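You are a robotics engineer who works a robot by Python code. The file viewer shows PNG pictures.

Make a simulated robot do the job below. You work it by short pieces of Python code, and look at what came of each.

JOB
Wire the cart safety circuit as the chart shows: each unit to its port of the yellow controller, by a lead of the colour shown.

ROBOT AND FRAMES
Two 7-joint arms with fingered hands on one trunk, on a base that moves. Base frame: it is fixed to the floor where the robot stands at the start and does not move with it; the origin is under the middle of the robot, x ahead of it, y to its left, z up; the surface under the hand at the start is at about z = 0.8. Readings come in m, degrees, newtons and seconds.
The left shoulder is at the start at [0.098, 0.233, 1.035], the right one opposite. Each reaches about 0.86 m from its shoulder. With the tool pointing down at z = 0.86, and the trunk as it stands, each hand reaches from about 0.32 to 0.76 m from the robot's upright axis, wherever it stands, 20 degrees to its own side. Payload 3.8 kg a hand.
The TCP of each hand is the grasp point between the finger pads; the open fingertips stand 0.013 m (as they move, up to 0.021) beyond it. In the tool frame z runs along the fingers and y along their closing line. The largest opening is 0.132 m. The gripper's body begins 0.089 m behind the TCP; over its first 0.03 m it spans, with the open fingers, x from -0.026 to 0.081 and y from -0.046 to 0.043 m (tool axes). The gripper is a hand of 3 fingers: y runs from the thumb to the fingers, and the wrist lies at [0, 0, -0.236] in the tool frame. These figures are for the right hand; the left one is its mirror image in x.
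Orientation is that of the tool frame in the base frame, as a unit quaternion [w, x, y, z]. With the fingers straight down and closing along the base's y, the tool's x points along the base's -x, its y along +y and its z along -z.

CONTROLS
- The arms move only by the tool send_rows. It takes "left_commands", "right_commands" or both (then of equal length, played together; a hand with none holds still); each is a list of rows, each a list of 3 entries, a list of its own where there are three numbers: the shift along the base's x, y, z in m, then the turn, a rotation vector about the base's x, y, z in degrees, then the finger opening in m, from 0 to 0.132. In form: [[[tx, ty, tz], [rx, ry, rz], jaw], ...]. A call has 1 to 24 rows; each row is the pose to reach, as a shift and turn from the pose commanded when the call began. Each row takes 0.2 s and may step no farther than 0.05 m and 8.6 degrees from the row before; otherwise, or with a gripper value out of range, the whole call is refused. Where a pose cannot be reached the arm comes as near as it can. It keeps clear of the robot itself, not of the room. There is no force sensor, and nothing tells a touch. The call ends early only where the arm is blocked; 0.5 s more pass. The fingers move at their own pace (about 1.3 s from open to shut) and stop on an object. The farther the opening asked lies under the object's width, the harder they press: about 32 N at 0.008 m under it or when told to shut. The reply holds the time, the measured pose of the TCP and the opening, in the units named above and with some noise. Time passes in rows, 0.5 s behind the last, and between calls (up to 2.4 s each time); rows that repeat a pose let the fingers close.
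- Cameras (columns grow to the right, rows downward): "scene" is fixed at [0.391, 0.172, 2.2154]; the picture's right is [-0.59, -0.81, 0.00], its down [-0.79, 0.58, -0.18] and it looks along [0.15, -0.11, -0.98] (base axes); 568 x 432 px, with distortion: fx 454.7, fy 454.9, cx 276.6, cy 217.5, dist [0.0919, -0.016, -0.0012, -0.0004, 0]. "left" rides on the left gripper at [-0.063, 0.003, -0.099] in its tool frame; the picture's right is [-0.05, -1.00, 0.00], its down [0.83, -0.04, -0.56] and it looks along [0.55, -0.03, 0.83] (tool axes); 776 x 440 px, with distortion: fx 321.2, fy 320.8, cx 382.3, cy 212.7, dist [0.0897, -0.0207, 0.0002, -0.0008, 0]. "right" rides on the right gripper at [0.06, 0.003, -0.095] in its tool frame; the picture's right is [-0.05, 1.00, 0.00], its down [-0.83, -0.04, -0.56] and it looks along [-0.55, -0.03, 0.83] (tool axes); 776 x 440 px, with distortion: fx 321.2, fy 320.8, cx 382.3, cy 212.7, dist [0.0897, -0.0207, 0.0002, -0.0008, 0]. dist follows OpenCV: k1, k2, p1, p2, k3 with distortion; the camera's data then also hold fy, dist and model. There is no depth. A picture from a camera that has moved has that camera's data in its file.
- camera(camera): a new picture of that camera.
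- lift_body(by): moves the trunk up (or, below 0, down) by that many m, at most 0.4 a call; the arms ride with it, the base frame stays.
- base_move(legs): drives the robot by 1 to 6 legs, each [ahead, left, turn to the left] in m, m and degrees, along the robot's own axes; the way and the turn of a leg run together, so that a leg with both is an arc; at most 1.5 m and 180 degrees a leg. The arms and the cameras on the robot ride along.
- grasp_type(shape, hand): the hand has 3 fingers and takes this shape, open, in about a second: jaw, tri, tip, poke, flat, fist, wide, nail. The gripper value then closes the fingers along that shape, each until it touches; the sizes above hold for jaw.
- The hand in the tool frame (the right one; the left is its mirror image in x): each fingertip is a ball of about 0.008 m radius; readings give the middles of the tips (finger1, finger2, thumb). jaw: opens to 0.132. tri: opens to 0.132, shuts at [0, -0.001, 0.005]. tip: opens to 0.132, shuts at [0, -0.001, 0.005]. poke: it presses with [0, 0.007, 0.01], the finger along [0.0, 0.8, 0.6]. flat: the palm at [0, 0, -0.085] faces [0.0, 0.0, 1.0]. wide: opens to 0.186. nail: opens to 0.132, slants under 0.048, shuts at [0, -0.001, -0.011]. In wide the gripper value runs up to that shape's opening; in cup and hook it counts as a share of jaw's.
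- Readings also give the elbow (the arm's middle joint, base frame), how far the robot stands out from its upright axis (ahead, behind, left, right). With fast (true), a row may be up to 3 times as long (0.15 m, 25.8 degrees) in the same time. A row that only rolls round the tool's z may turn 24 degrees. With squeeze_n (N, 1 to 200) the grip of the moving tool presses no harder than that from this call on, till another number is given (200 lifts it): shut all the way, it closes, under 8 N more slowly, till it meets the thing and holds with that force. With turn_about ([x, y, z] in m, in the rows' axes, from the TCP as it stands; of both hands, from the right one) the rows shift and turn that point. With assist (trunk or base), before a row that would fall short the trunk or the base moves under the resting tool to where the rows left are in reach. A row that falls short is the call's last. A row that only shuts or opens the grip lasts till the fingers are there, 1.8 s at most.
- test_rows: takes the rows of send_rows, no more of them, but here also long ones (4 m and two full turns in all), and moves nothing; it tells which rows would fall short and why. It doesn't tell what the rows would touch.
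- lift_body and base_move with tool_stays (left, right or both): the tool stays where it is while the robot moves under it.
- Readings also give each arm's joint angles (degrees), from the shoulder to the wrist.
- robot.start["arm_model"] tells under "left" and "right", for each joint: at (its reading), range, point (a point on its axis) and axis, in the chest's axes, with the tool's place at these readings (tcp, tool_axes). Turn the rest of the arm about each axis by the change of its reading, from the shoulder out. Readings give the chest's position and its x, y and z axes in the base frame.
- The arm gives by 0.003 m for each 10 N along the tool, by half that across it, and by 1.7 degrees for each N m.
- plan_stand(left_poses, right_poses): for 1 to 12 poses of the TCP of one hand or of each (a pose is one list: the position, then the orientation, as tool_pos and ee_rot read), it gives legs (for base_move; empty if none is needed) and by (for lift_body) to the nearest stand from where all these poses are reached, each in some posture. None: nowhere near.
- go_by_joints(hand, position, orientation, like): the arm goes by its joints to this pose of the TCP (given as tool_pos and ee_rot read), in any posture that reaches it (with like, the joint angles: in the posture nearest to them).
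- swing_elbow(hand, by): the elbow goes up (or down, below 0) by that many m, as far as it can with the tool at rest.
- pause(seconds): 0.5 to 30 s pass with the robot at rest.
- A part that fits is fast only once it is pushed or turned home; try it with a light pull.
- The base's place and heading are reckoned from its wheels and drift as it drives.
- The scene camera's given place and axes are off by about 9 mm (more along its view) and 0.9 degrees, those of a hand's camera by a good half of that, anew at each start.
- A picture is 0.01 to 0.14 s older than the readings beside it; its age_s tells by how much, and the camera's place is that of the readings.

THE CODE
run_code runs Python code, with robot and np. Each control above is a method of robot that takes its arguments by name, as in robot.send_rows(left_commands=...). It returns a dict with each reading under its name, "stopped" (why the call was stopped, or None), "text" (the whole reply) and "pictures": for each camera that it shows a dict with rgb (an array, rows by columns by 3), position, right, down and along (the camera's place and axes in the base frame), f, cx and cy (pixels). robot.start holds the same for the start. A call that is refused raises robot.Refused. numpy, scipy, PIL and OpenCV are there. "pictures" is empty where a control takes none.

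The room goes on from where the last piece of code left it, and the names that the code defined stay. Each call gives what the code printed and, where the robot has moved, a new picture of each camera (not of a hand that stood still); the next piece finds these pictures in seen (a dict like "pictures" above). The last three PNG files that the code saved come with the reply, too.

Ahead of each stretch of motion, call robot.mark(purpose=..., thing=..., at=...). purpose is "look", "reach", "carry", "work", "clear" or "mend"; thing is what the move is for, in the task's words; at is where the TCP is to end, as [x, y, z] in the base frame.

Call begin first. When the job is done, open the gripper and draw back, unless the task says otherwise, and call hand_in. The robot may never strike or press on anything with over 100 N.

Request:
begin()

```text
The code runs in /workdir/runs/start0.
clock: 0.0
left_tool_pos: [0.3962, 0.1923, 1.0591]
left_ee_rot: [0.0, -0.001, 1.0, 0.0]
left_opening: 0.1319
left_shape: jaw
left_fingertips: [[-0.0121, 0.0742, 0.0051], [0.0126, 0.0735, 0.0053], [0.0008, -0.0754, 0.0042]]
left_joint angles: [133.3, 75.9, -53.8, 111.7, -55.9, 115.2, -12.6]
left_elbow: [0.3155, 0.4429, 1.1548]
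right_tool_pos: [0.2819, -0.1148, 1.0972]
right_ee_rot: [0.0, 0.0, 1.0, 0.0]
right_opening: 0.132
right_shape: jaw
right_fingertips: [[0.0119, 0.0738, 0.005], [-0.0125, 0.0743, 0.0045], [0.0003, -0.0747, 0.0034]]
right_joint angles: [140.2, 59.5, -41.2, 118.8, 138.9, -115.2, 20.1]
right_elbow: [0.3503, -0.3632, 1.1881]
trunk travel left (down, up): [-0.325, 0.157]
robot x, y, heading: [0.002, 0.0007, 0.0]
stands out: [0.483, 0.283, 0.514, 0.438]
chest position: [0.052, -0.0004, 1.025]
chest axes: [[0.8578, 0.0, -0.514], [0.0, 1.0, 0.0], [0.514, 0.0, 0.8578]]
at 0 s; pictures: scene, right, left
```

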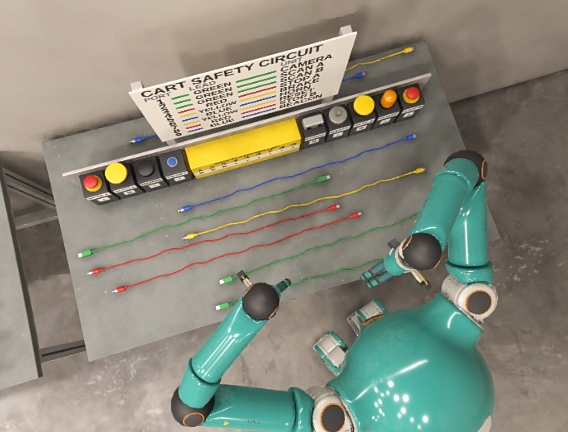

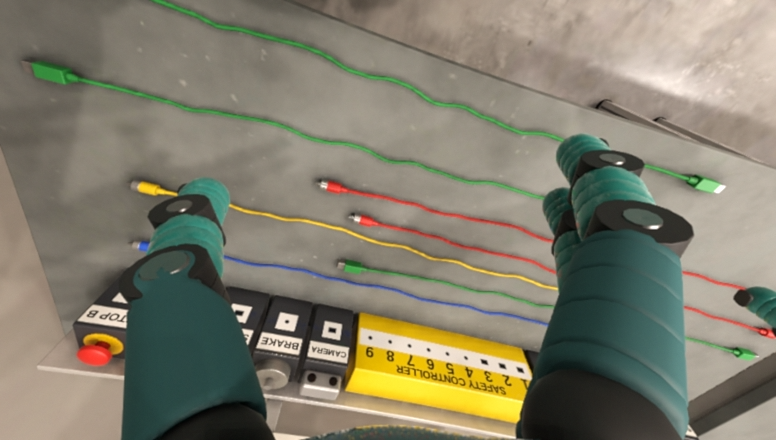

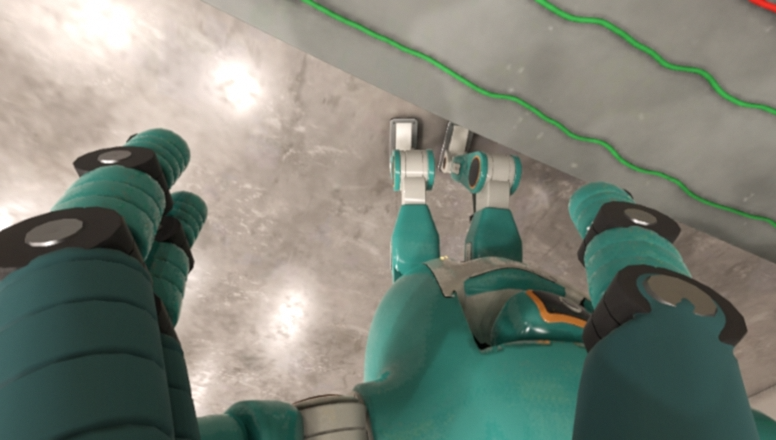

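```python
import numpy as np, cv2
from PIL import Image
print(robot.start.keys())
P=robot.start['pictures']
for k,v in P.items():
    print(k,{a:(b if a!='rgb' else b.shape) for a,b in v.items()})
def up(rgb,box,s,name):
    x0,y0,x1,y1=box
    im=cv2.resize(np.ascontiguousarray(rgb[y0:y1,x0:x1]),None,fx=s,fy=s,interpolation=cv2.INTER_CUBIC)
    Image.fromarray(im).save(name)
up(P['scene']['rgb'],(120,20,380,150),5,'a.png')
up(P['scene']['rgb'],(30,20,500,370),3,'b.png')
print(robot.start['arm_model'])
print(robot.start['text'])
```

```text
dict_keys(['stopped', 'text', 'clock', 'left_tool_pos', 'left_ee_rot', 'left_opening', 'left_shape', 'left_fingertips', 'left_joint angles', 'left_elbow', 'right_tool_pos', 'right_ee_rot', 'right_opening', 'right_shape', 'right_fingertips', 'right_joint angles', 'right_elbow', 'trunk travel left (down, up)', 'robot x, y, heading', 'stands out', 'chest position', 'chest axes', 'pictures', 'arm_model'])
scene {'position': array([0.391 , 0.172 , 2.2154]), 'right': array([-0.5925, -0.8056,  0.    ]), 'down': array([-0.7923,  0.5827, -0.1811]), 'along': array([ 0.1459, -0.1073, -0.9835]), 'f': 454.7, 'cx': 276.6, 'cy': 217.5, 'fy': 454.9, 'dist': array([ 0.0919, -0.016 , -0.0012, -0.0004,  0.    ]), 'model': 'radial', 'age_s': 0.017, 'rgb': (432, 568, 3)}
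right {'position': array([ 0.2219, -0.1095,  1.1911]), 'right': array([ 5.190e-02,  9.986e-01, -1.000e-04]), 'down': array([ 0.8305, -0.0431,  0.5554]), 'along': array([ 0.5546, -0.0289, -0.8316]), 'f': 321.2, 'cx': 382.3, 'cy': 212.7, 'fy': 320.8, 'dist': array([ 0.0897, -0.0207,  0.0002, -0.0008,  0.    ]), 'model': 'radial', 'age_s': 0.027, 'rgb': (440, 776, 3)}
left {'position': array([0.4577, 0.1937, 1.1587]), 'right': array([ 0.0535, -0.9986,  0.0011]), 'down': array([-0.8307, -0.0439,  0.555 ]), 'along': array([-0.5541, -0.0306, -0.8318]), 'f': 321.2, 'cx': 382.3, 'cy': 212.7, 'fy': 320.8, 'dist': array([ 0.0897, -0.0207,  0.0002, -0.0008,  0.    ]), 'model': 'radial', 'age_s': 0.017, 'rgb': (440, 776, 3)}
{'left': {'at': [133.31, 75.93, -53.83, 111.71, -55.86, 115.16, -12.57], 'range': [[-66.0, 170.0], [-23.0, 147.0], [-147.0, 147.0], [2.0, 144.0], [-164.0, 164.0], [-115.0, 115.0], [-172.0, 172.0]], 'point': [[0.02, 0.1739, 0.0], [0.0348, 0.2327, 0.0329], [0.0714, 0.3016, 0.0902], [0.1595, 0.4424, 0.2458], [0.1662, 0.3706, 0.3146], [0.1563, 0.1919, 0.4091], [0.1845, 0.1918, 0.3619]], 'axis': [[0.0, -0.9553, -0.2955], [-0.6859, -0.2151, 0.6952], [-0.3777, -0.7114, -0.5927], [0.9208, -0.2213, -0.3211], [0.0493, 0.8829, -0.467], [0.837, 0.2186, 0.5017], [-0.5142, 0.0008, 0.8577]], 'slides': [False, False, False, False, False, False, False], 'tcp': [0.2778, 0.1917, 0.2064], 'tool_axes': [[-0.8577, -0.001, -0.5142], [-0.0004, 1.0, -0.0011], [0.5142, -0.0008, -0.8577]]}, 'right': {'at': [140.18, 59.5, -41.2, 118.82, 138.92, -115.16, 20.14], 'range': [[-66.0, 170.0], [-23.0, 147.0], [-147.0, 147.0], [2.0, 144.0], [-164.0, 164.0], [-115.0, 115.0], [-172.0, 172.0]], 'point': [[0.02, -0.1739, 0.0], [0.0331, -0.2323, 0.0345], [0.0789, -0.2782, 0.1062], [0.177, -0.3645, 0.2925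], [0.1389, -0.2858, 0.3404], [0.0406, -0.1139, 0.3818], [0.0688, -0.1139, 0.3346]], 'axis': [[0.0, -0.9553, 0.2955], [0.7681, -0.1892, -0.6118], [0.4735, -0.4753, 0.7415], [-0.8303, -0.5218, 0.1957], [-0.4858, 0.8498, 0.2048], [0.8054, 0.3441, 0.4826], [0.514, 0.0001, -0.8578]], 'slides': [False, False, False, False, False, False, False], 'tcp': [0.162, -0.1138, 0.1791], 'tool_axes': [[-0.8578, 0.0002, -0.514], [0.0001, 1.0, 0.0002], [0.514, 0.0001, -0.8578]]}}
clock: 0.0
left_tool_pos: [0.3962, 0.1923, 1.0591]
left_ee_rot: [0.0, -0.001, 1.0, 0.0]
left_opening: 0.1319
left_shape: jaw
left_fingertips: [[-0.0121, 0.0742, 0.0051], [0.0126, 0.0735, 0.0053], [0.0008, -0.0754, 0.0042]]
left_joint angles: [133.3, 75.9, -53.8, 111.7, -55.9, 115.2, -12.6]
left_elbow: [0.3155, 0.4429, 1.1548]
right_tool_pos: [0.2819, -0.1148, 1.0972]
right_ee_rot: [0.0, 0.0, 1.0, 0.0]
right_opening: 0.132
right_shape: jaw
right_fingertips: [[0.0119, 0.0738, 0.005], [-0.0125, 0.0743, 0.0045], [0.0003, -0.0747, 0.0034]]
right_joint angles: [140.2, 59.5, -41.2, 118.8, 138.9, -115.2, 20.1]
right_elbow: [0.3503, -0.3632, 1.1881]
trunk travel left (down, up): [-0.325, 0.157]
robot x, y, heading: [0.002, 0.0007, 0.0]
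stands out: [0.483, 0.283, 0.514, 0.438]
chest position: [0.052, -0.0004, 1.025]
chest axes: [[0.8578, 0.0, -0.514], [0.0, 1.0, 0.0], [0.514, 0.0, 0.8578]]
at 0 s; pictures: a.png, b.png
```

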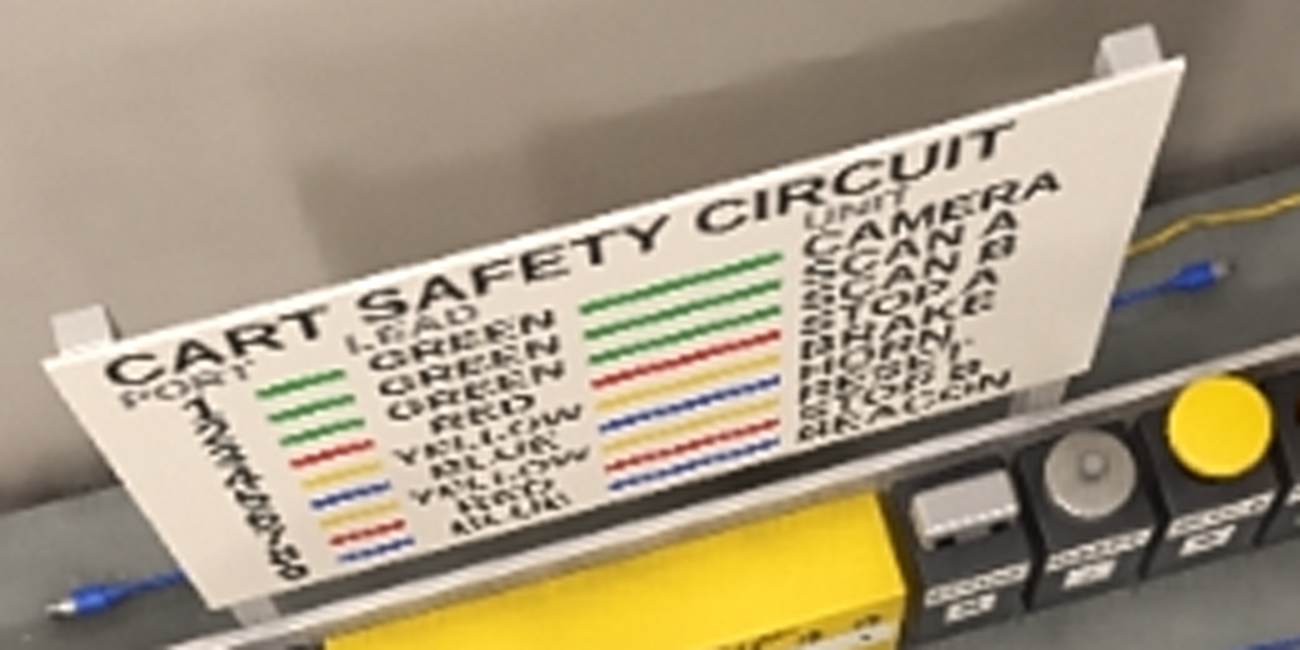

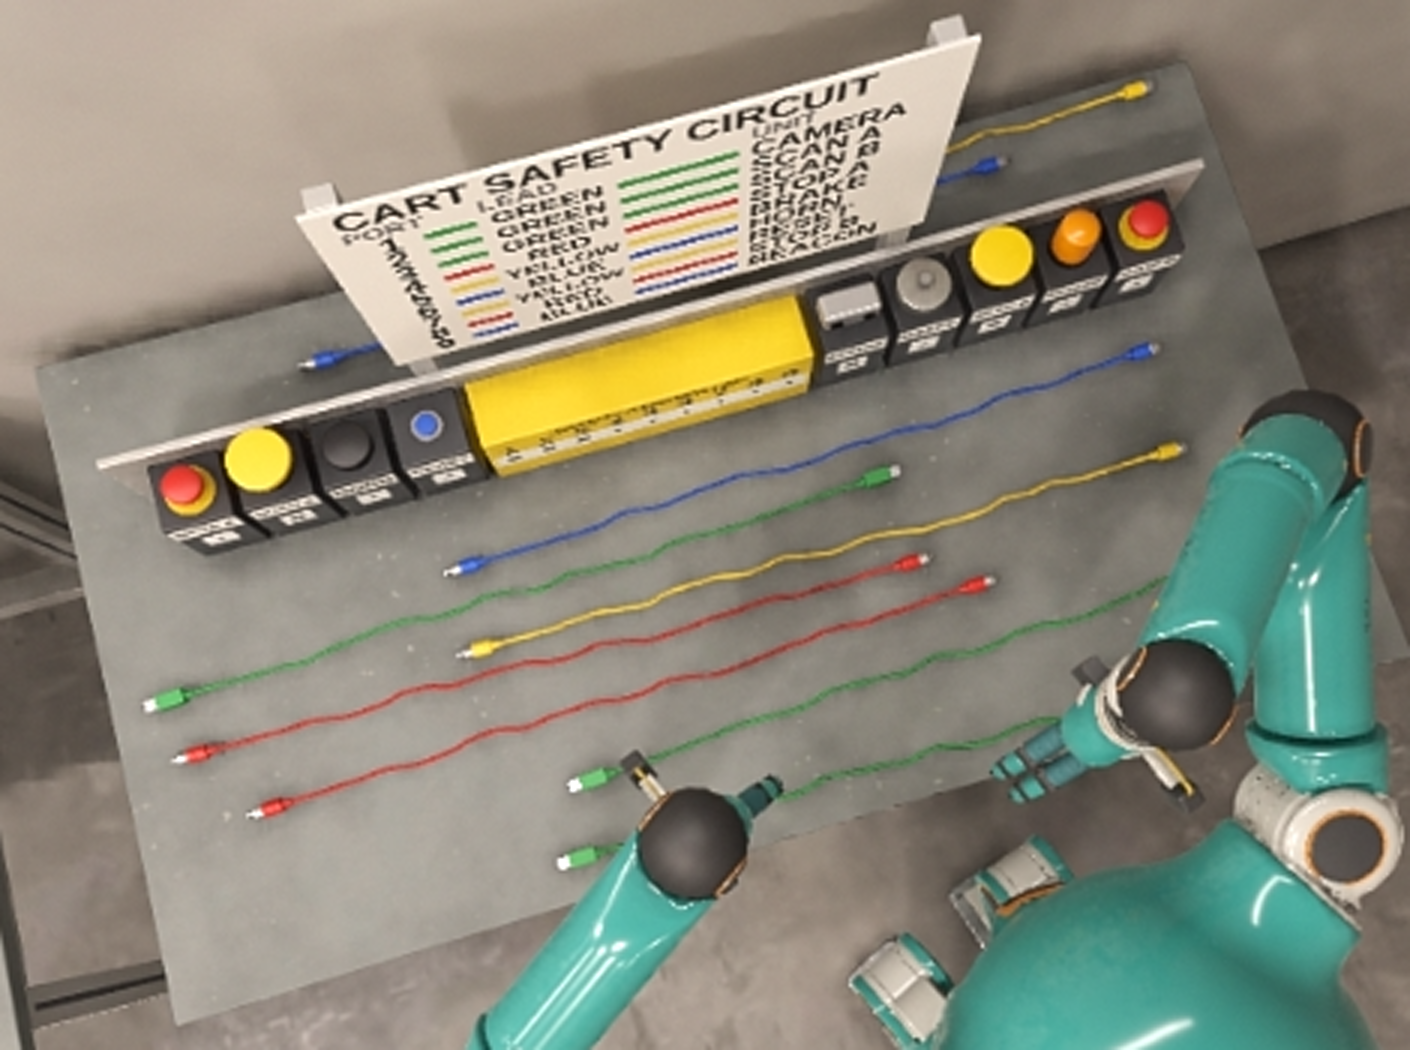

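```python
from scipy.spatial.transform import Rotation as Rot
def K(c): return np.array([[c['f'],0,c['cx']],[0,c.get('fy',c['f']),c['cy']],[0,0,1.]])
def ray(c,uv):
    p=cv2.undistortPoints(np.array(uv,float).reshape(-1,1,2),K(c),np.array(c['dist'],float)).reshape(-1,2)
    d=p[:,:1]*np.array(c['right'])+p[:,1:]*np.array(c['down'])+np.array(c['along'])
    return d/np.linalg.norm(d,axis=1,keepdims=True)
def onz(c,uv,z):
    d=ray(c,uv); o=np.array(c['position'])
    return o+d*((z-o[2])/d[:,2:])
def proj(c,X):
    X=np.array(X,float).reshape(-1,3)-np.array(c['position'])
    R=np.array([c['right'],c['down'],c['along']])
    Y=X@R.T
    return cv2.projectPoints(Y,np.zeros(3),np.zeros(3),K(c),np.array(c['dist'],float))[0].reshape(-1,2)
def avg(cam,n=8):
    L=[robot.camera(camera=cam)['pictures'][cam] for i in range(n)]
    c=dict(L[-1]); c['rgb']=np.mean([l['rgb'].astype(float) for l in L],0).round().astype(np.uint8)
    return c
S0=avg('scene',10); R0=avg('right',5)
def b2s(p): return [(30+(x+.5)/3-.5,20+(y+.5)/3-.5) for x,y in p]
print('table',onz(S0,b2s([(37,368),(1186,60),(178,1024),(1409,657)]),0.8))
print('plugs',onz(S0,b2s([(465,567),(1142,351),(168,700),(880,476),(482,648),(1168,453),(198,753),(910,563),(272,807),(975,585),(593,780),(580,858),(322,359),(988,165),(1133,92)]),0.805))
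up(R0['rgb'],(30,220,600,440),2.5,'a.png')
Image.fromarray(np.array(Image.open('a.png'))[::-1,::-1]).save('a.png')
up(S0['rgb'],(60,100,250,220),7,'b.png')
up(S0['rgb'],(250,40,440,160),7,'c.png')
```

```text
table [[ 1.23852428  0.47501768  0.8       ]
 [ 0.79258738 -0.73693131  0.8       ]
 [ 0.58196203  0.7136158   0.8       ]
 [ 0.14119274 -0.49516784  0.8       ]]
plugs [[ 0.79468891  0.23487071  0.805     ]
 [ 0.55793422 -0.48625862  0.805     ]
 [ 0.85724877  0.55451334  0.805     ]
 [ 0.61484263 -0.17689171  0.805     ]
 [ 0.71323085  0.26911453  0.805     ]
 [ 0.45352022 -0.43680496  0.805     ]
 [ 0.79368378  0.55915992  0.805     ]
 [ 0.5208489  -0.14491424  0.805     ]
 [ 0.70394083  0.52933291  0.805     ]
 [ 0.46181157 -0.18529788  0.805     ]
 [ 0.53354719  0.25483     0.805     ]
 [ 0.47752472  0.31011444  0.805     ]
 [ 1.07222238  0.22865578  0.805     ]
 [ 0.82515202 -0.48542935  0.805     ]
 [ 0.7967777  -0.66446559  0.805     ]]
at 0 s; pictures: a.png, b.png, c.png
```

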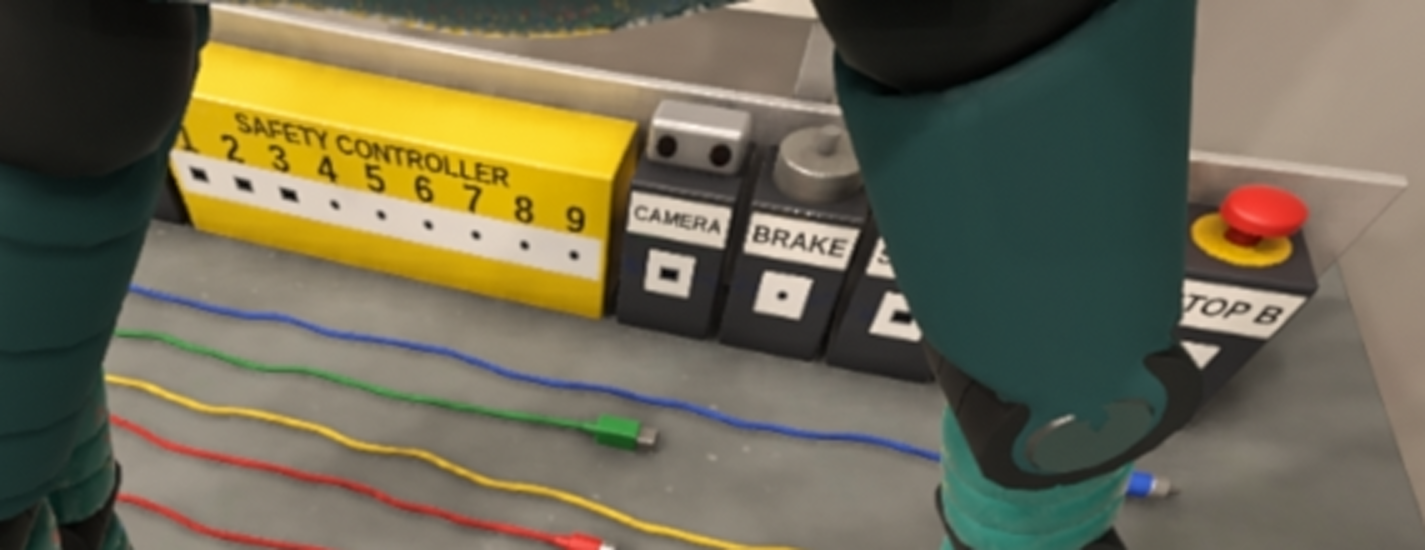

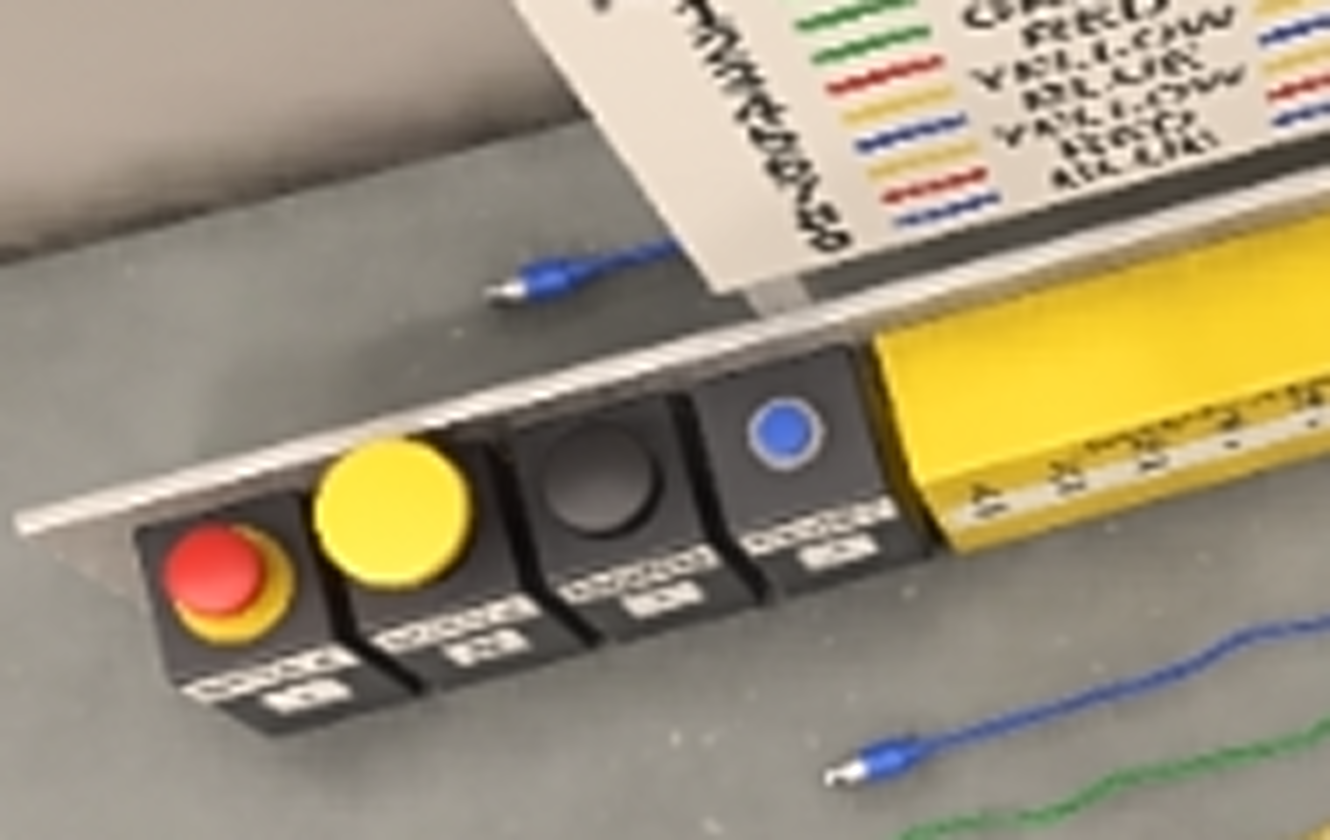

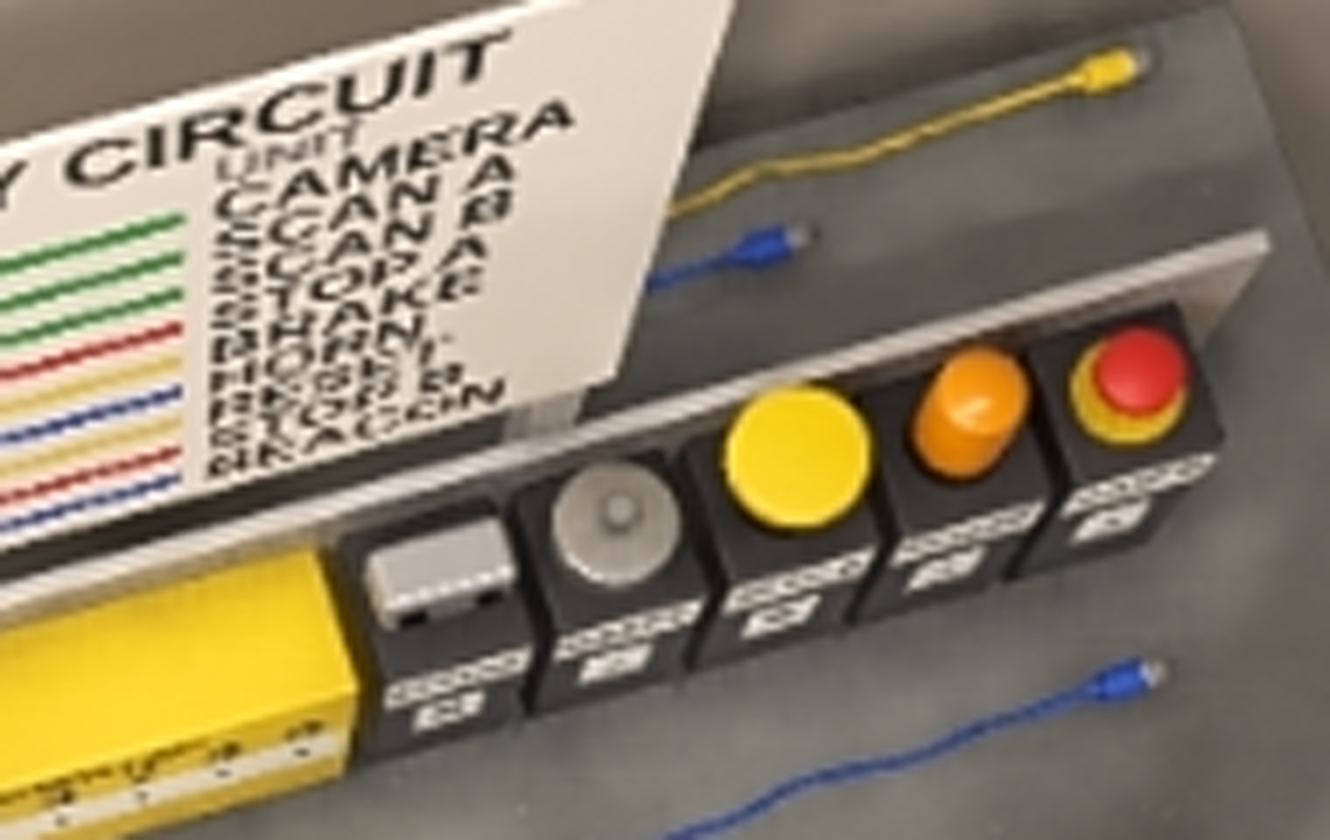

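```python
def crop(rgb,c,w,h,s):
    x0=int(c[0]-w//2); y0=int(c[1]-h//2)
    M=np.array([[s,0,-x0*s+(s-1)/2],[0,s,-y0*s+(s-1)/2]],float)
    return cv2.warpAffine(rgb,M,(w*s,h*s),flags=cv2.INTER_CUBIC)
th=np.radians(-20.0)
N=np.array([np.cos(th),np.sin(th),0]); U=np.array([-np.sin(th),np.cos(th),0]); Z=np.array([0,0,1.])
def T(X): X=np.array(X,float); return np.stack([X@N,X@U,X@Z],-1)
def B(n,u,z): return n*N+u*U+z*Z
def ortho(c,n0,n1,u0,u1,z,res):
    us=np.arange(u1,u0,-res); ns=np.arange(n1,n0,-res)
    uu,nn=np.meshgrid(us,ns)
    X=nn[...,None]*N+uu[...,None]*U+z*Z
    p=proj(c,X.reshape(-1,3)).reshape(uu.shape+(2,)).astype(np.float32)
    return cv2.remap(c['rgb'],p[...,0],p[...,1],cv2.INTER_CUBIC)
ims=[]
for px in [(52,72),(148,188),(333,187),(364,220),(350,267),(708,185)]:
    X=T(onz(R0,[px],0.805))[0]; print(px,X)
    ims.append(ortho(R0,X[0]-.03,X[0]+.03,X[1]-.05,X[1]+.05,0.805,0.0002)[:300,:500])
Image.fromarray(np.vstack([np.hstack(ims[:3]),np.hstack(ims[3:])])).save('a.png')
o=ortho(S0,0.25,1.05,-0.5,0.95,0.8,0.001)
for u in np.arange(-0.4,0.91,0.1):
    x=int(round((0.95-u)/0.001)); cv2.line(o,(x,0),(x,12),(255,255,255),1); cv2.putText(o,'%.1f'%u,(x-12,26),0,0.45,(255,255,255))
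for n in np.arange(0.3,1.01,0.1):
    y=int(round((1.05-n)/0.001)); cv2.line(o,(0,y),(12,y),(255,255,255),1); cv2.putText(o,'%.1f'%n,(14,y+4),0,0.45,(255,255,255))
Image.fromarray(o).save('b.png')
Image.fromarray(ortho(R0,0.25,1.05,-0.5,0.95,0.8,0.001)).save('c.png')
```

```text
(52, 72) [ 0.4233539  -0.33763326  0.805     ]
(148, 188) [ 0.54560796 -0.25947355  0.805     ]
(333, 187) [ 0.47178505 -0.02843032  0.805     ]
(364, 220) [0.51271375 0.02656372 0.805     ]
(350, 267) [0.60932596 0.02941682 0.805     ]
(708, 185) [0.32827513 0.43759272 0.805     ]
at 0 s; pictures: a.png, b.png, c.png
```

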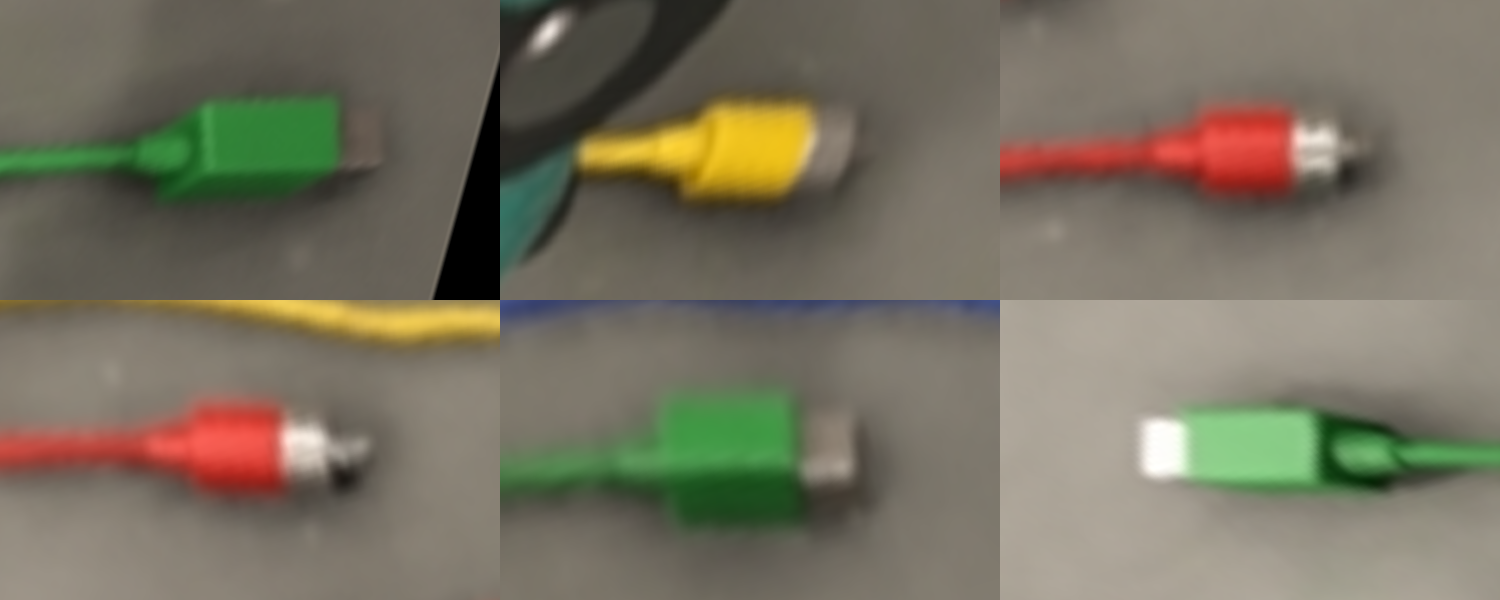

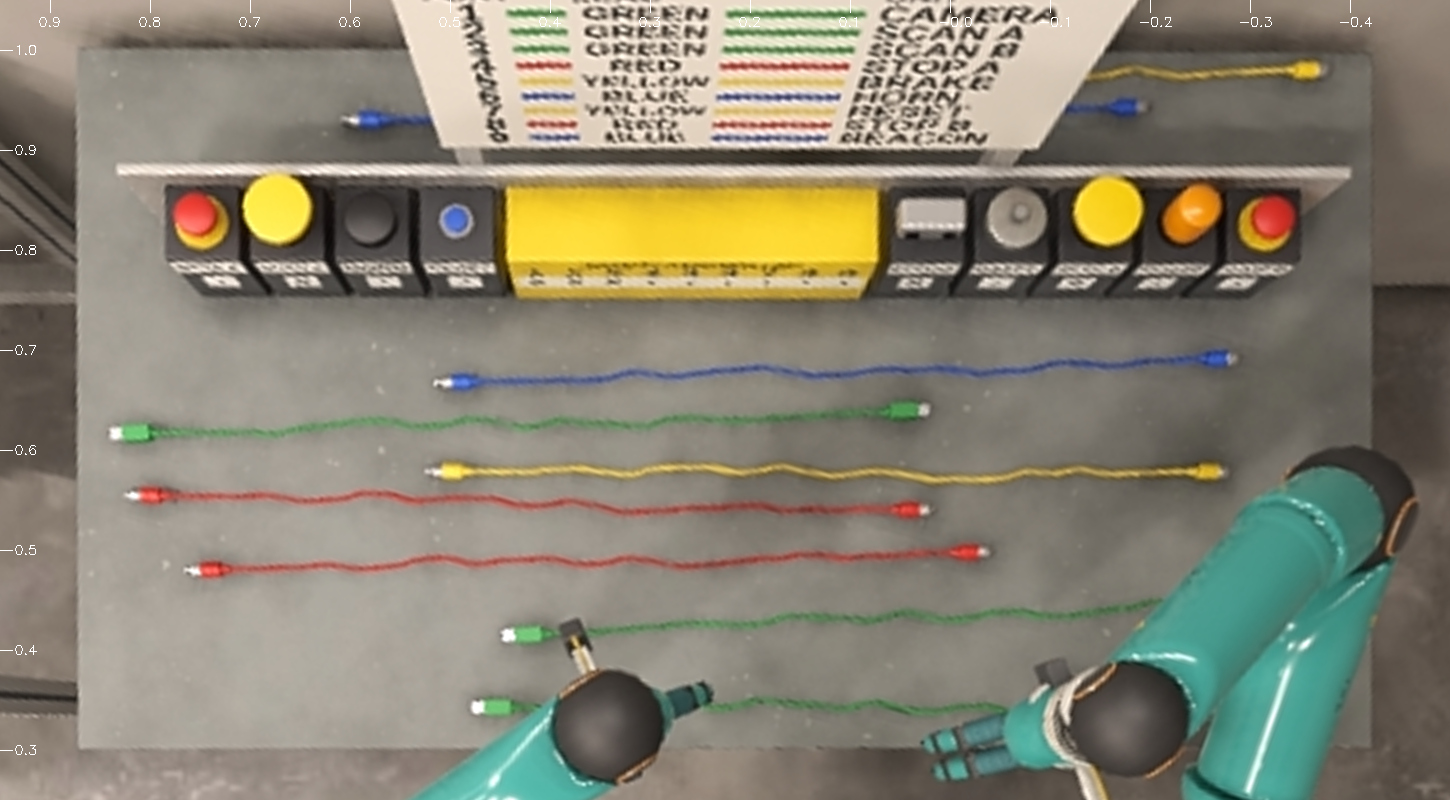

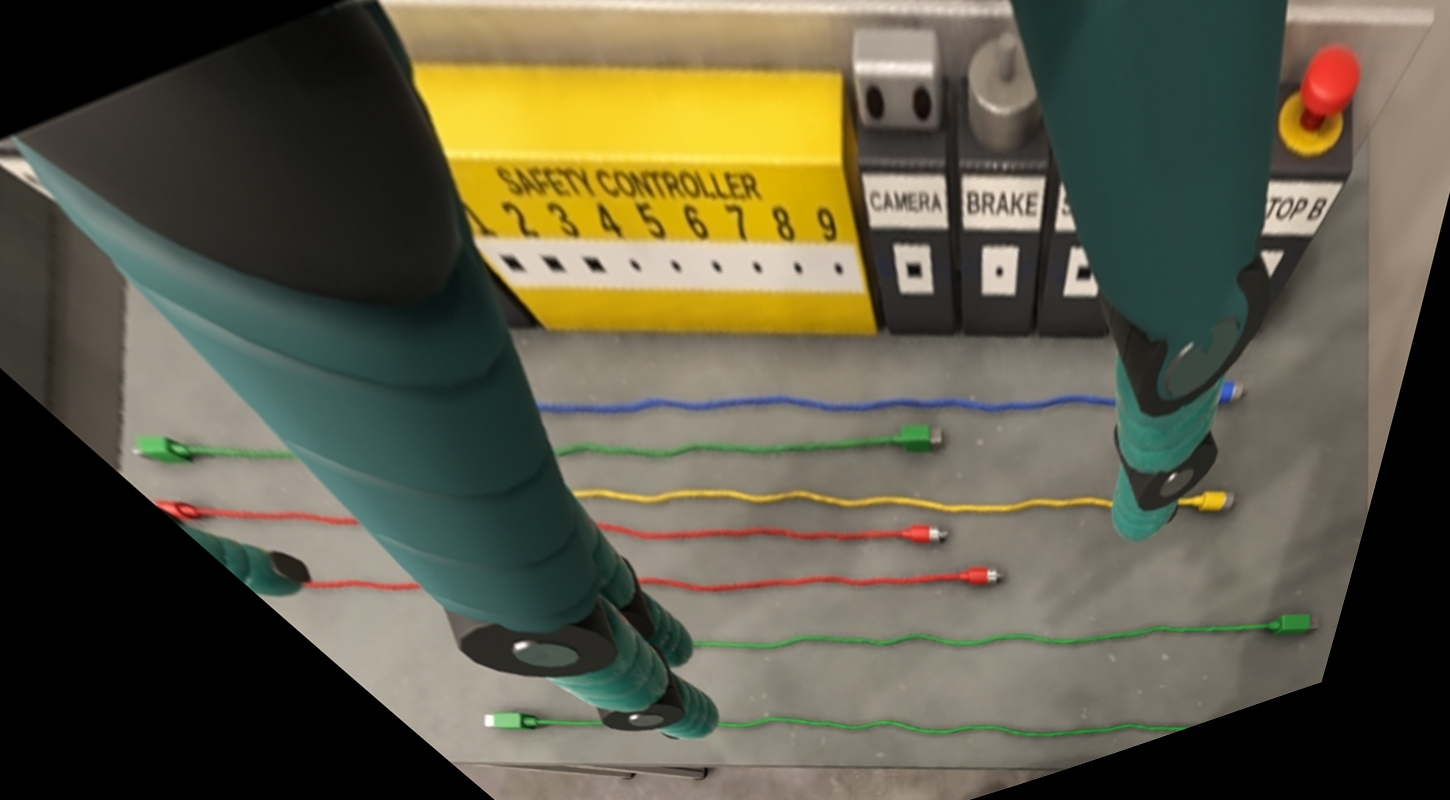

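```python
L=[robot.camera(camera='right') for i in range(8)]
print(L[0].keys()); print(L[0]['text'])
for l in L:
    c=l['pictures']['right']
    print(l.get('right_tool_pos'),l.get('right_ee_rot'),c['position'],c['along'],l.get('right_fingertips'),l.get('clock'))
import inspect
print([a for a in dir(robot) if not a.startswith('_')])
L0=avg('left',4)
up(L0['rgb'],(330,90,620,400),4,'a.png')
up(S0['rgb'],(280,240,520,432),5,'b.png')
```

```text
dict_keys(['stopped', 'text', 'taken', 'pictures'])
taken
None None [ 0.2219 -0.1095  1.1911] [ 0.5546 -0.0289 -0.8316] None None
None None [ 0.2219 -0.1095  1.1911] [ 0.5546 -0.0289 -0.8316] None None
None None [ 0.2219 -0.1095  1.1911] [ 0.5546 -0.0289 -0.8316] None None
None None [ 0.2219 -0.1095  1.1911] [ 0.5546 -0.0289 -0.8316] None None
None None [ 0.2219 -0.1095  1.1911] [ 0.5546 -0.0289 -0.8316] None None
None None [ 0.2219 -0.1095  1.1911] [ 0.5546 -0.0289 -0.8316] None None
None None [ 0.2219 -0.1095  1.1911] [ 0.5546 -0.0289 -0.8316] None None
None None [ 0.2219 -0.1095  1.1911] [ 0.5546 -0.0289 -0.8316] None None
['Refused', 'start']
at 0 s; pictures: a.png, b.png
```

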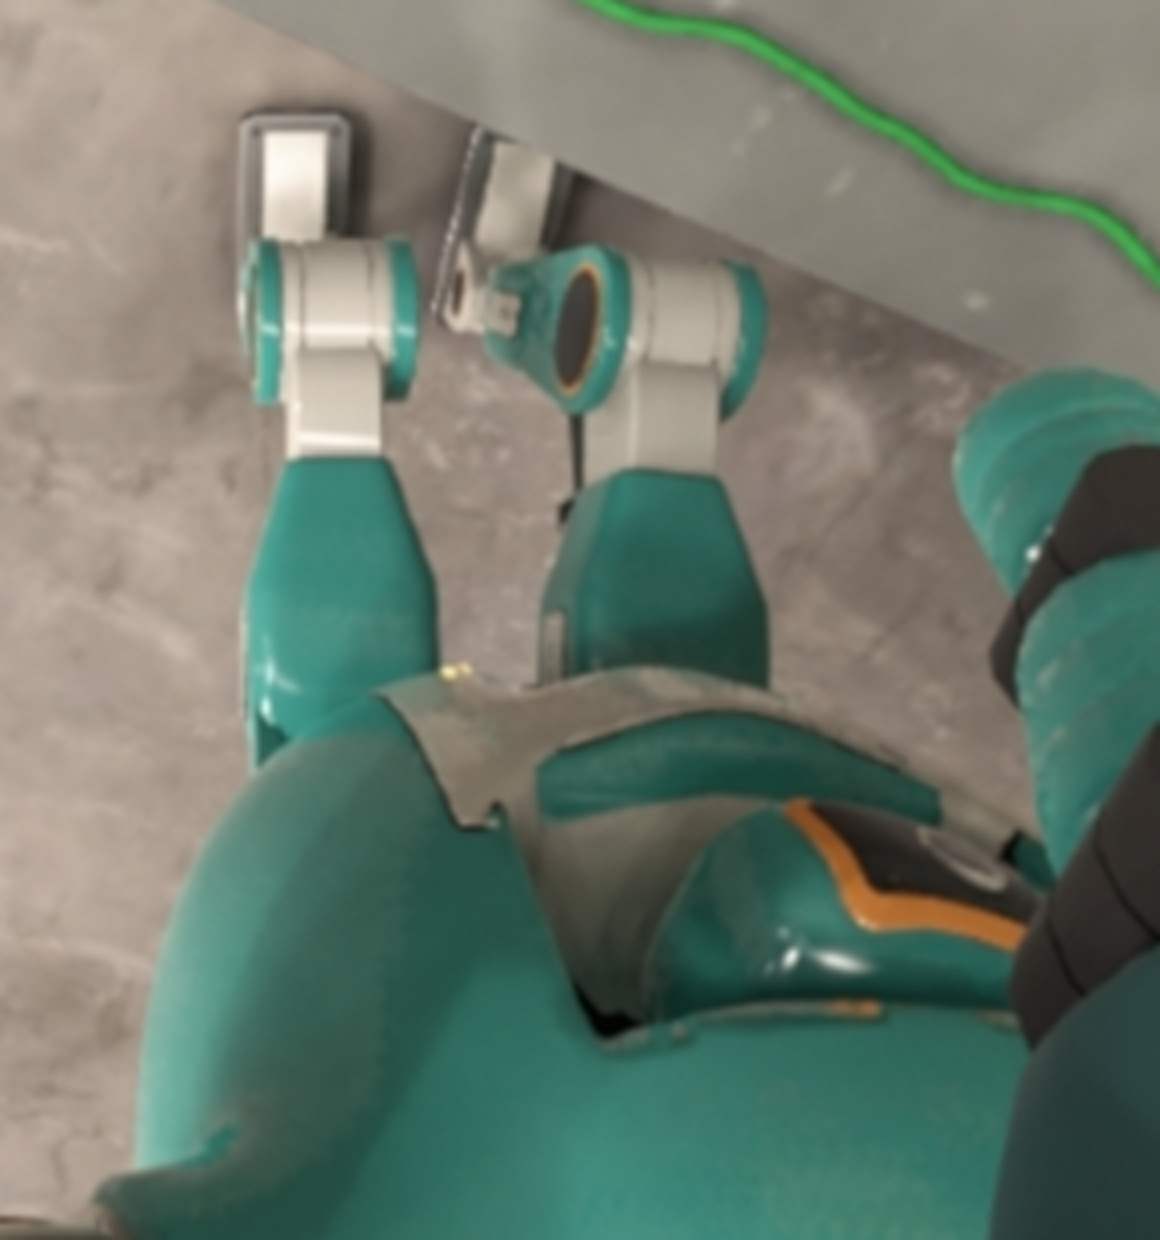

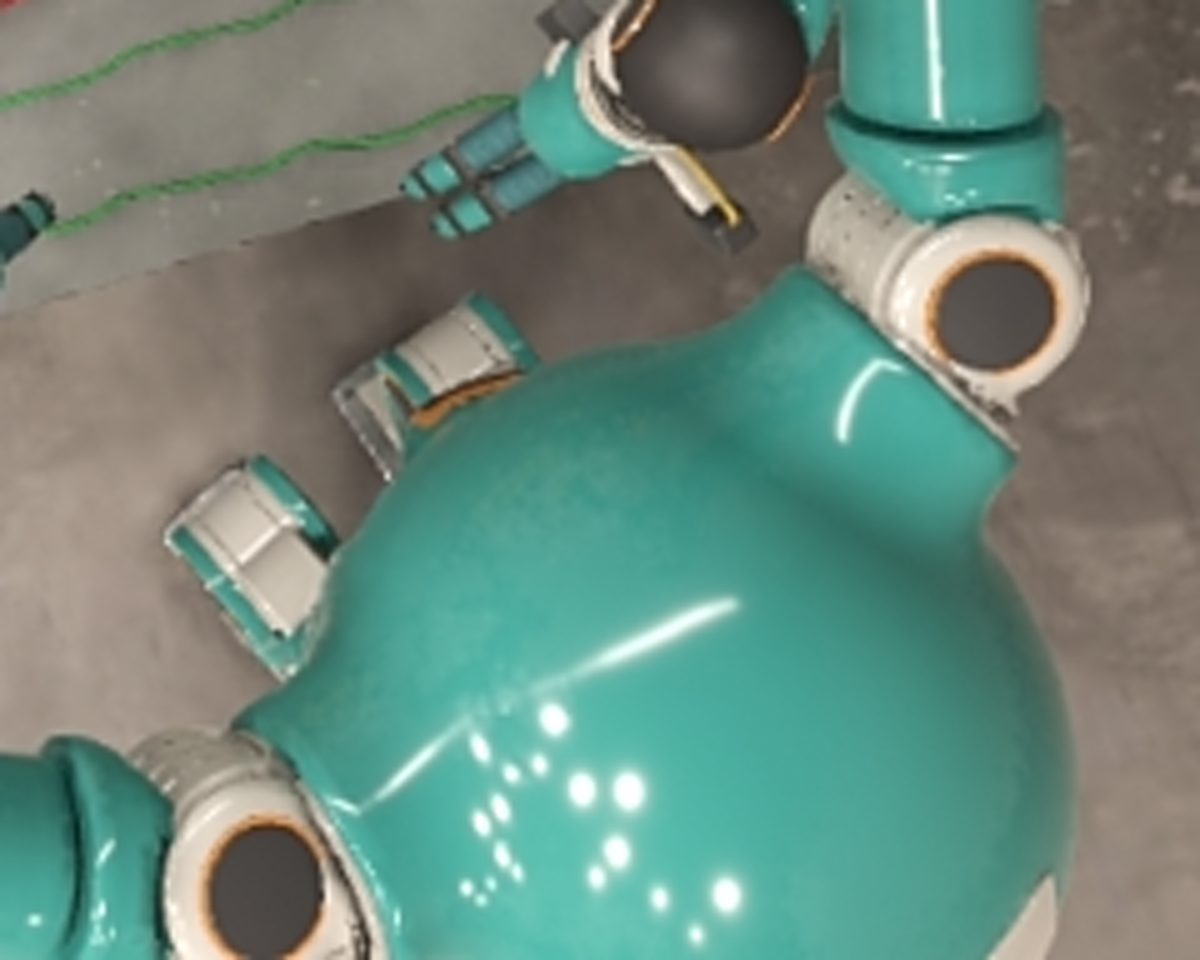

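```python
from scipy.optimize import least_squares
AM=robot.start['arm_model']
def fk(h,q):
    m=AM[h]; R=np.eye(3); t=np.zeros(3); pts=[]
    for i in range(7):
        p=np.array(m['point'][i]); a=np.array(m['axis'][i]); a=a/np.linalg.norm(a)
        pts.append(R@p+t)
        Ri=Rot.from_rotvec(a*np.radians(q[i]-m['at'][i])).as_matrix()
        t=R@(p-Ri@p)+t; R=R@Ri
    return R@np.array(m['tcp'])+t, R@np.array(m['tool_axes']).T, np.array(pts)
CH0=(np.array([0.052,0,1.025]),np.array(robot.start['chest axes']).T)
def chest(n,u,dz=0,hd=-20.):
    Rz=Rot.from_euler('z',hd,degrees=True).as_matrix()
    return (B(n,u,dz)+Rz@CH0[0],Rz@CH0[1])
def Rtool(h,yaw,tilt=0.,roll=0.):
    # yaw: plug nose direction in the table frame; tilt: fingers lean toward the nose
    a=th+np.radians(yaw); f=np.array([np.cos(a),np.sin(a),0]); t=np.radians(tilt)
    z=-Z*np.cos(t)+f*np.sin(t); fw=f*np.cos(t)+Z*np.sin(t)
    x=-fw if h=='right' else fw
    R=np.array([x,np.cross(z,x),z]).T
    return Rot.from_rotvec(f*np.radians(roll)).as_matrix()@R
def quat(R): q=Rot.from_matrix(R).as_quat(); return [float(q[3]),float(q[0]),float(q[1]),float(q[2])]
def q2R(q): return Rot.from_quat([q[1],q[2],q[3],q[0]]).as_matrix()
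def ik(h,p,R,ch,q0,w=0.002):
    pc=ch[1].T@(p-ch[0]); Rc=ch[1].T@R; rg=np.array(AM[h]['range']); mid=rg.mean(1); hw=(rg[:,1]-rg[:,0])/2
    def f(q):
        a,b,_=fk(h,q)
        return np.r_[(a-pc)*10,Rot.from_matrix(b@Rc.T).as_rotvec()*2,w*((q-mid)/hw)**3*5]
    s=least_squares(f,np.clip(q0,rg[:,0]+.01,rg[:,1]-.01),bounds=(rg[:,0],rg[:,1]),x_scale=50)
    return s.x,np.linalg.norm(s.fun[:6]),T(ch[0]+ch[1]@fk(h,s.x)[2][3])
np.set_printoptions(precision=4,suppress=True,linewidth=160)
qa=np.array([130,60,-40,80,130,-100,0.]); qb=np.array([130,60,-40,80,-50,100,150.])
for dz in [0,0.1]:
  ch=chest(0.08,0.2,dz)
  for h,s in [('right',-1),('left',1)]:
    for nm,p,yaw,tilt in [('pickfar',B(.66,.2+s*.38,.815),90*s,0),('picknear',B(.33,.2+s*.38,.815),90*s,0),('ins',B(.695,.2+s*.17,.86),0,0),('ins0',B(.695,.2,.86),0,0),('carry',B(.55,.2+s*.25,.95),45*s,0)]:
        out=[]
        for q0 in (qa,qb):
            q,e,el=ik(h,p,Rtool(h,yaw,tilt),ch,q0); out.append('%s e%.3f el%s'%(q.round(),e,el.round(2)))
        print(dz,h,nm,*out)
```

```text
0 right pickfar [111.  82. -80.  83.  99. -85.  26.] e0.000 el[ 0.38 -0.28  1.07] [ 145.   68. -147.   67.  -34.   68.  172.] e0.431 el[ 0.42 -0.21  1.16]
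0 right picknear [ 55. 147. -51. 144. 122. -47.  18.] e0.208 el[ 0.14 -0.25  1.25] [ 51. 147. -58. 139. -43.  41. 172.] e0.505 el[ 0.15 -0.25  1.26]
0 right ins [125.  57. -84.  77. 102. -89. -44.] e0.000 el[ 0.47 -0.16  1.1 ] [130.  57. -92.  77. -73.  85. 135.] e0.000 el[ 0.47 -0.16  1.11]
0 right ins0 [129.  32. -83.  59. 102. -90. -36.] e0.000 el[ 0.5  -0.02  1.09] [134.  32. -95.  59. -68.  85. 143.] e0.000 el[ 0.49 -0.02  1.11]
0 right carry [131.  85. -77. 111. 111. -98.  11.] e0.000 el[ 0.36 -0.28  1.14] [ 170.   79. -132.  105.  -53.   80.  172.] e0.232 el[ 0.34 -0.24  1.23]
0 left pickfar [111.  82. -80.  83.  99. -85.  26.] e0.000 el[0.38 0.68 1.07] [ 145.   68. -147.   67.  -34.   68.  172.] e0.430 el[0.42 0.61 1.16]
0 left picknear [ 55. 147. -51. 144. 122. -47.  18.] e0.208 el[0.14 0.65 1.25] [ 51. 147. -58. 139. -44.  41. 172.] e0.504 el[0.15 0.65 1.26]
0 left ins [125.  57. -84.  77. 102. -89. -44.] e0.000 el[0.47 0.56 1.1 ] [130.  57. -92.  77. -73.  85. 135.] e0.000 el[0.47 0.56 1.11]
0 left ins0 [129.  32. -83.  59. 102. -90. -36.] e0.000 el[0.5  0.42 1.09] [134.  32. -95.  59. -69.  85. 143.] e0.000 el[0.49 0.42 1.11]
0 left carry [131.  85. -77. 111. 111. -98.  11.] e0.000 el[0.36 0.68 1.14] [ 170.   79. -132.  105.  -53.   80.  172.] e0.231 el[0.34 0.64 1.23]
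0.1 right pickfar [ 97.  78. -75.  82.  93. -76.  26.] e0.000 el[ 0.39 -0.28  1.12] [ 134.   65. -147.   69.  -31.   54.  172.] e0.350 el[ 0.44 -0.21  1.22]
0.1 right picknear [  7. 147. -31. 144.  87. -13.  53.] e0.102 el[ 0.29 -0.23  1.34] [  9. 147. -40. 142. -39.   5. 172.] e0.283 el[ 0.28 -0.23  1.34]
0.1 right ins [114.  55. -83.  77.  95. -81. -43.] e0.000 el[ 0.47 -0.17  1.14] [118.  55. -91.  78. -81.  77. 137.] e0.000 el[ 0.47 -0.16  1.16]
0.1 right ins0 [119.  30. -83.  60.  94. -84. -35.] e0.000 el[ 0.5  -0.03  1.13] [124.  30. -94.  60. -76.  78. 145.] e0.000 el[ 0.5  -0.02  1.15]
0.1 right carry [118.  85. -78. 117. 102. -86.  13.] e0.000 el[ 0.37 -0.29  1.2 ] [ 168.   72. -147.  111.  -54.   59.  172.] e0.187 el[ 0.36 -0.22  1.33]
0.1 left pickfar [ 97.  78. -75.  82.  93. -76.  26.] e0.000 el[0.39 0.68 1.12] [ 134.   65. -147.   69.  -31.   54.  172.] e0.349 el[0.44 0.61 1.22]
0.1 left picknear [  7. 147. -31. 144.  87. -13.  53.] e0.102 el[0.29 0.63 1.34] [  9. 147. -40. 142. -39.   5. 172.] e0.281 el[0.28 0.63 1.34]
0.1 left ins [114.  55. -83.  77.  95. -81. -43.] e0.000 el[0.47 0.57 1.14] [118.  55. -91.  77. -81.  77. 137.] e0.000 el[0.48 0.56 1.16]
0.1 left ins0 [119.  30. -83.  60.  94. -84. -35.] e0.000 el[0.5  0.43 1.13] [124.  30. -94.  60. -76.  78. 145.] e0.000 el[0.5  0.42 1.15]
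0.1 left carry [118.  85. -78. 117. 102. -86.  13.] e0.000 el[0.37 0.69 1.2 ] [ 168.   72. -147.  111.  -54.   59.  172.] e0.186 el[0.36 0.62 1.33]
at 0 s; pictures: none, as the robot has not moved
```

```python
src=np.float32([(120+(x+.5)/5-.5,20+(y+.5)/5-.5) for x,y in [(45,362),(1185,60),(1088,368),(212,610)]])
dst=np.float32([(0,0),(1200,0),(1200,600),(0,600)])
H=cv2.getPerspectiveTransform(src,dst)
Image.fromarray(cv2.warpPerspective(S0['rgb'],H,(1200,600),flags=cv2.INTER_LANCZOS4)).save('a.png')
def tri(obs):
    A=np.zeros((3,3)); b=np.zeros(3)
    for c,uv in obs:
        d=ray(c,[uv])[0]; M=np.eye(3)-np.outer(d,d); A+=M; b+=M@np.array(c['position'])
    X=np.linalg.solve(A,b)
    return X,[float(np.linalg.norm(proj(c,X)[0]-uv).round(1)) for c,uv in obs]
def ra(x,y): return (30+(1424-x+.5)/2.5-.5,220+(549-y+.5)/2.5-.5)
def sc(x,y): return (250+(x+.5)/7-.5,40+(y+.5)/7-.5)
for nm,a,b in [('ctl br',(600,317),(345,775)),('ctl tr',(616,178),(355,685)),('ctl back',(636,122),(315,548)),('p9',(573,255),(303,752)),('panel tr',(1402,178),(1266,238)),('stopB',(1263,205),(1140,368)),('cam',(669,274),(447,712)),('green',(617,428),((880/3+30-250)*7,(476/3+20-40)*7))]:
    X,e=tri([(R0,ra(*a)),(S0,sc(*b))]); print(nm,T(X),e)
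```

```text
ctl br [0.7635 0.0841 0.7618] [0.4, 0.3]
ctl tr [0.7675 0.0827 0.8732] [1.4, 0.8]
ctl back [0.831  0.0833 0.8778] [0.6, 0.3]
p9 [0.763  0.1076 0.8133] [0.1, 0.0]
panel tr [ 0.8371 -0.3587  0.8982] [6.6, 2.4]
stopB [ 0.7983 -0.2883  0.8945] [5.4, 2.0]
cam [0.7643 0.0361 0.8105] [1.2, 0.7]
green [0.6468 0.0387 0.7674] [0.7, 0.4]
at 0 s; pictures: a.png
```

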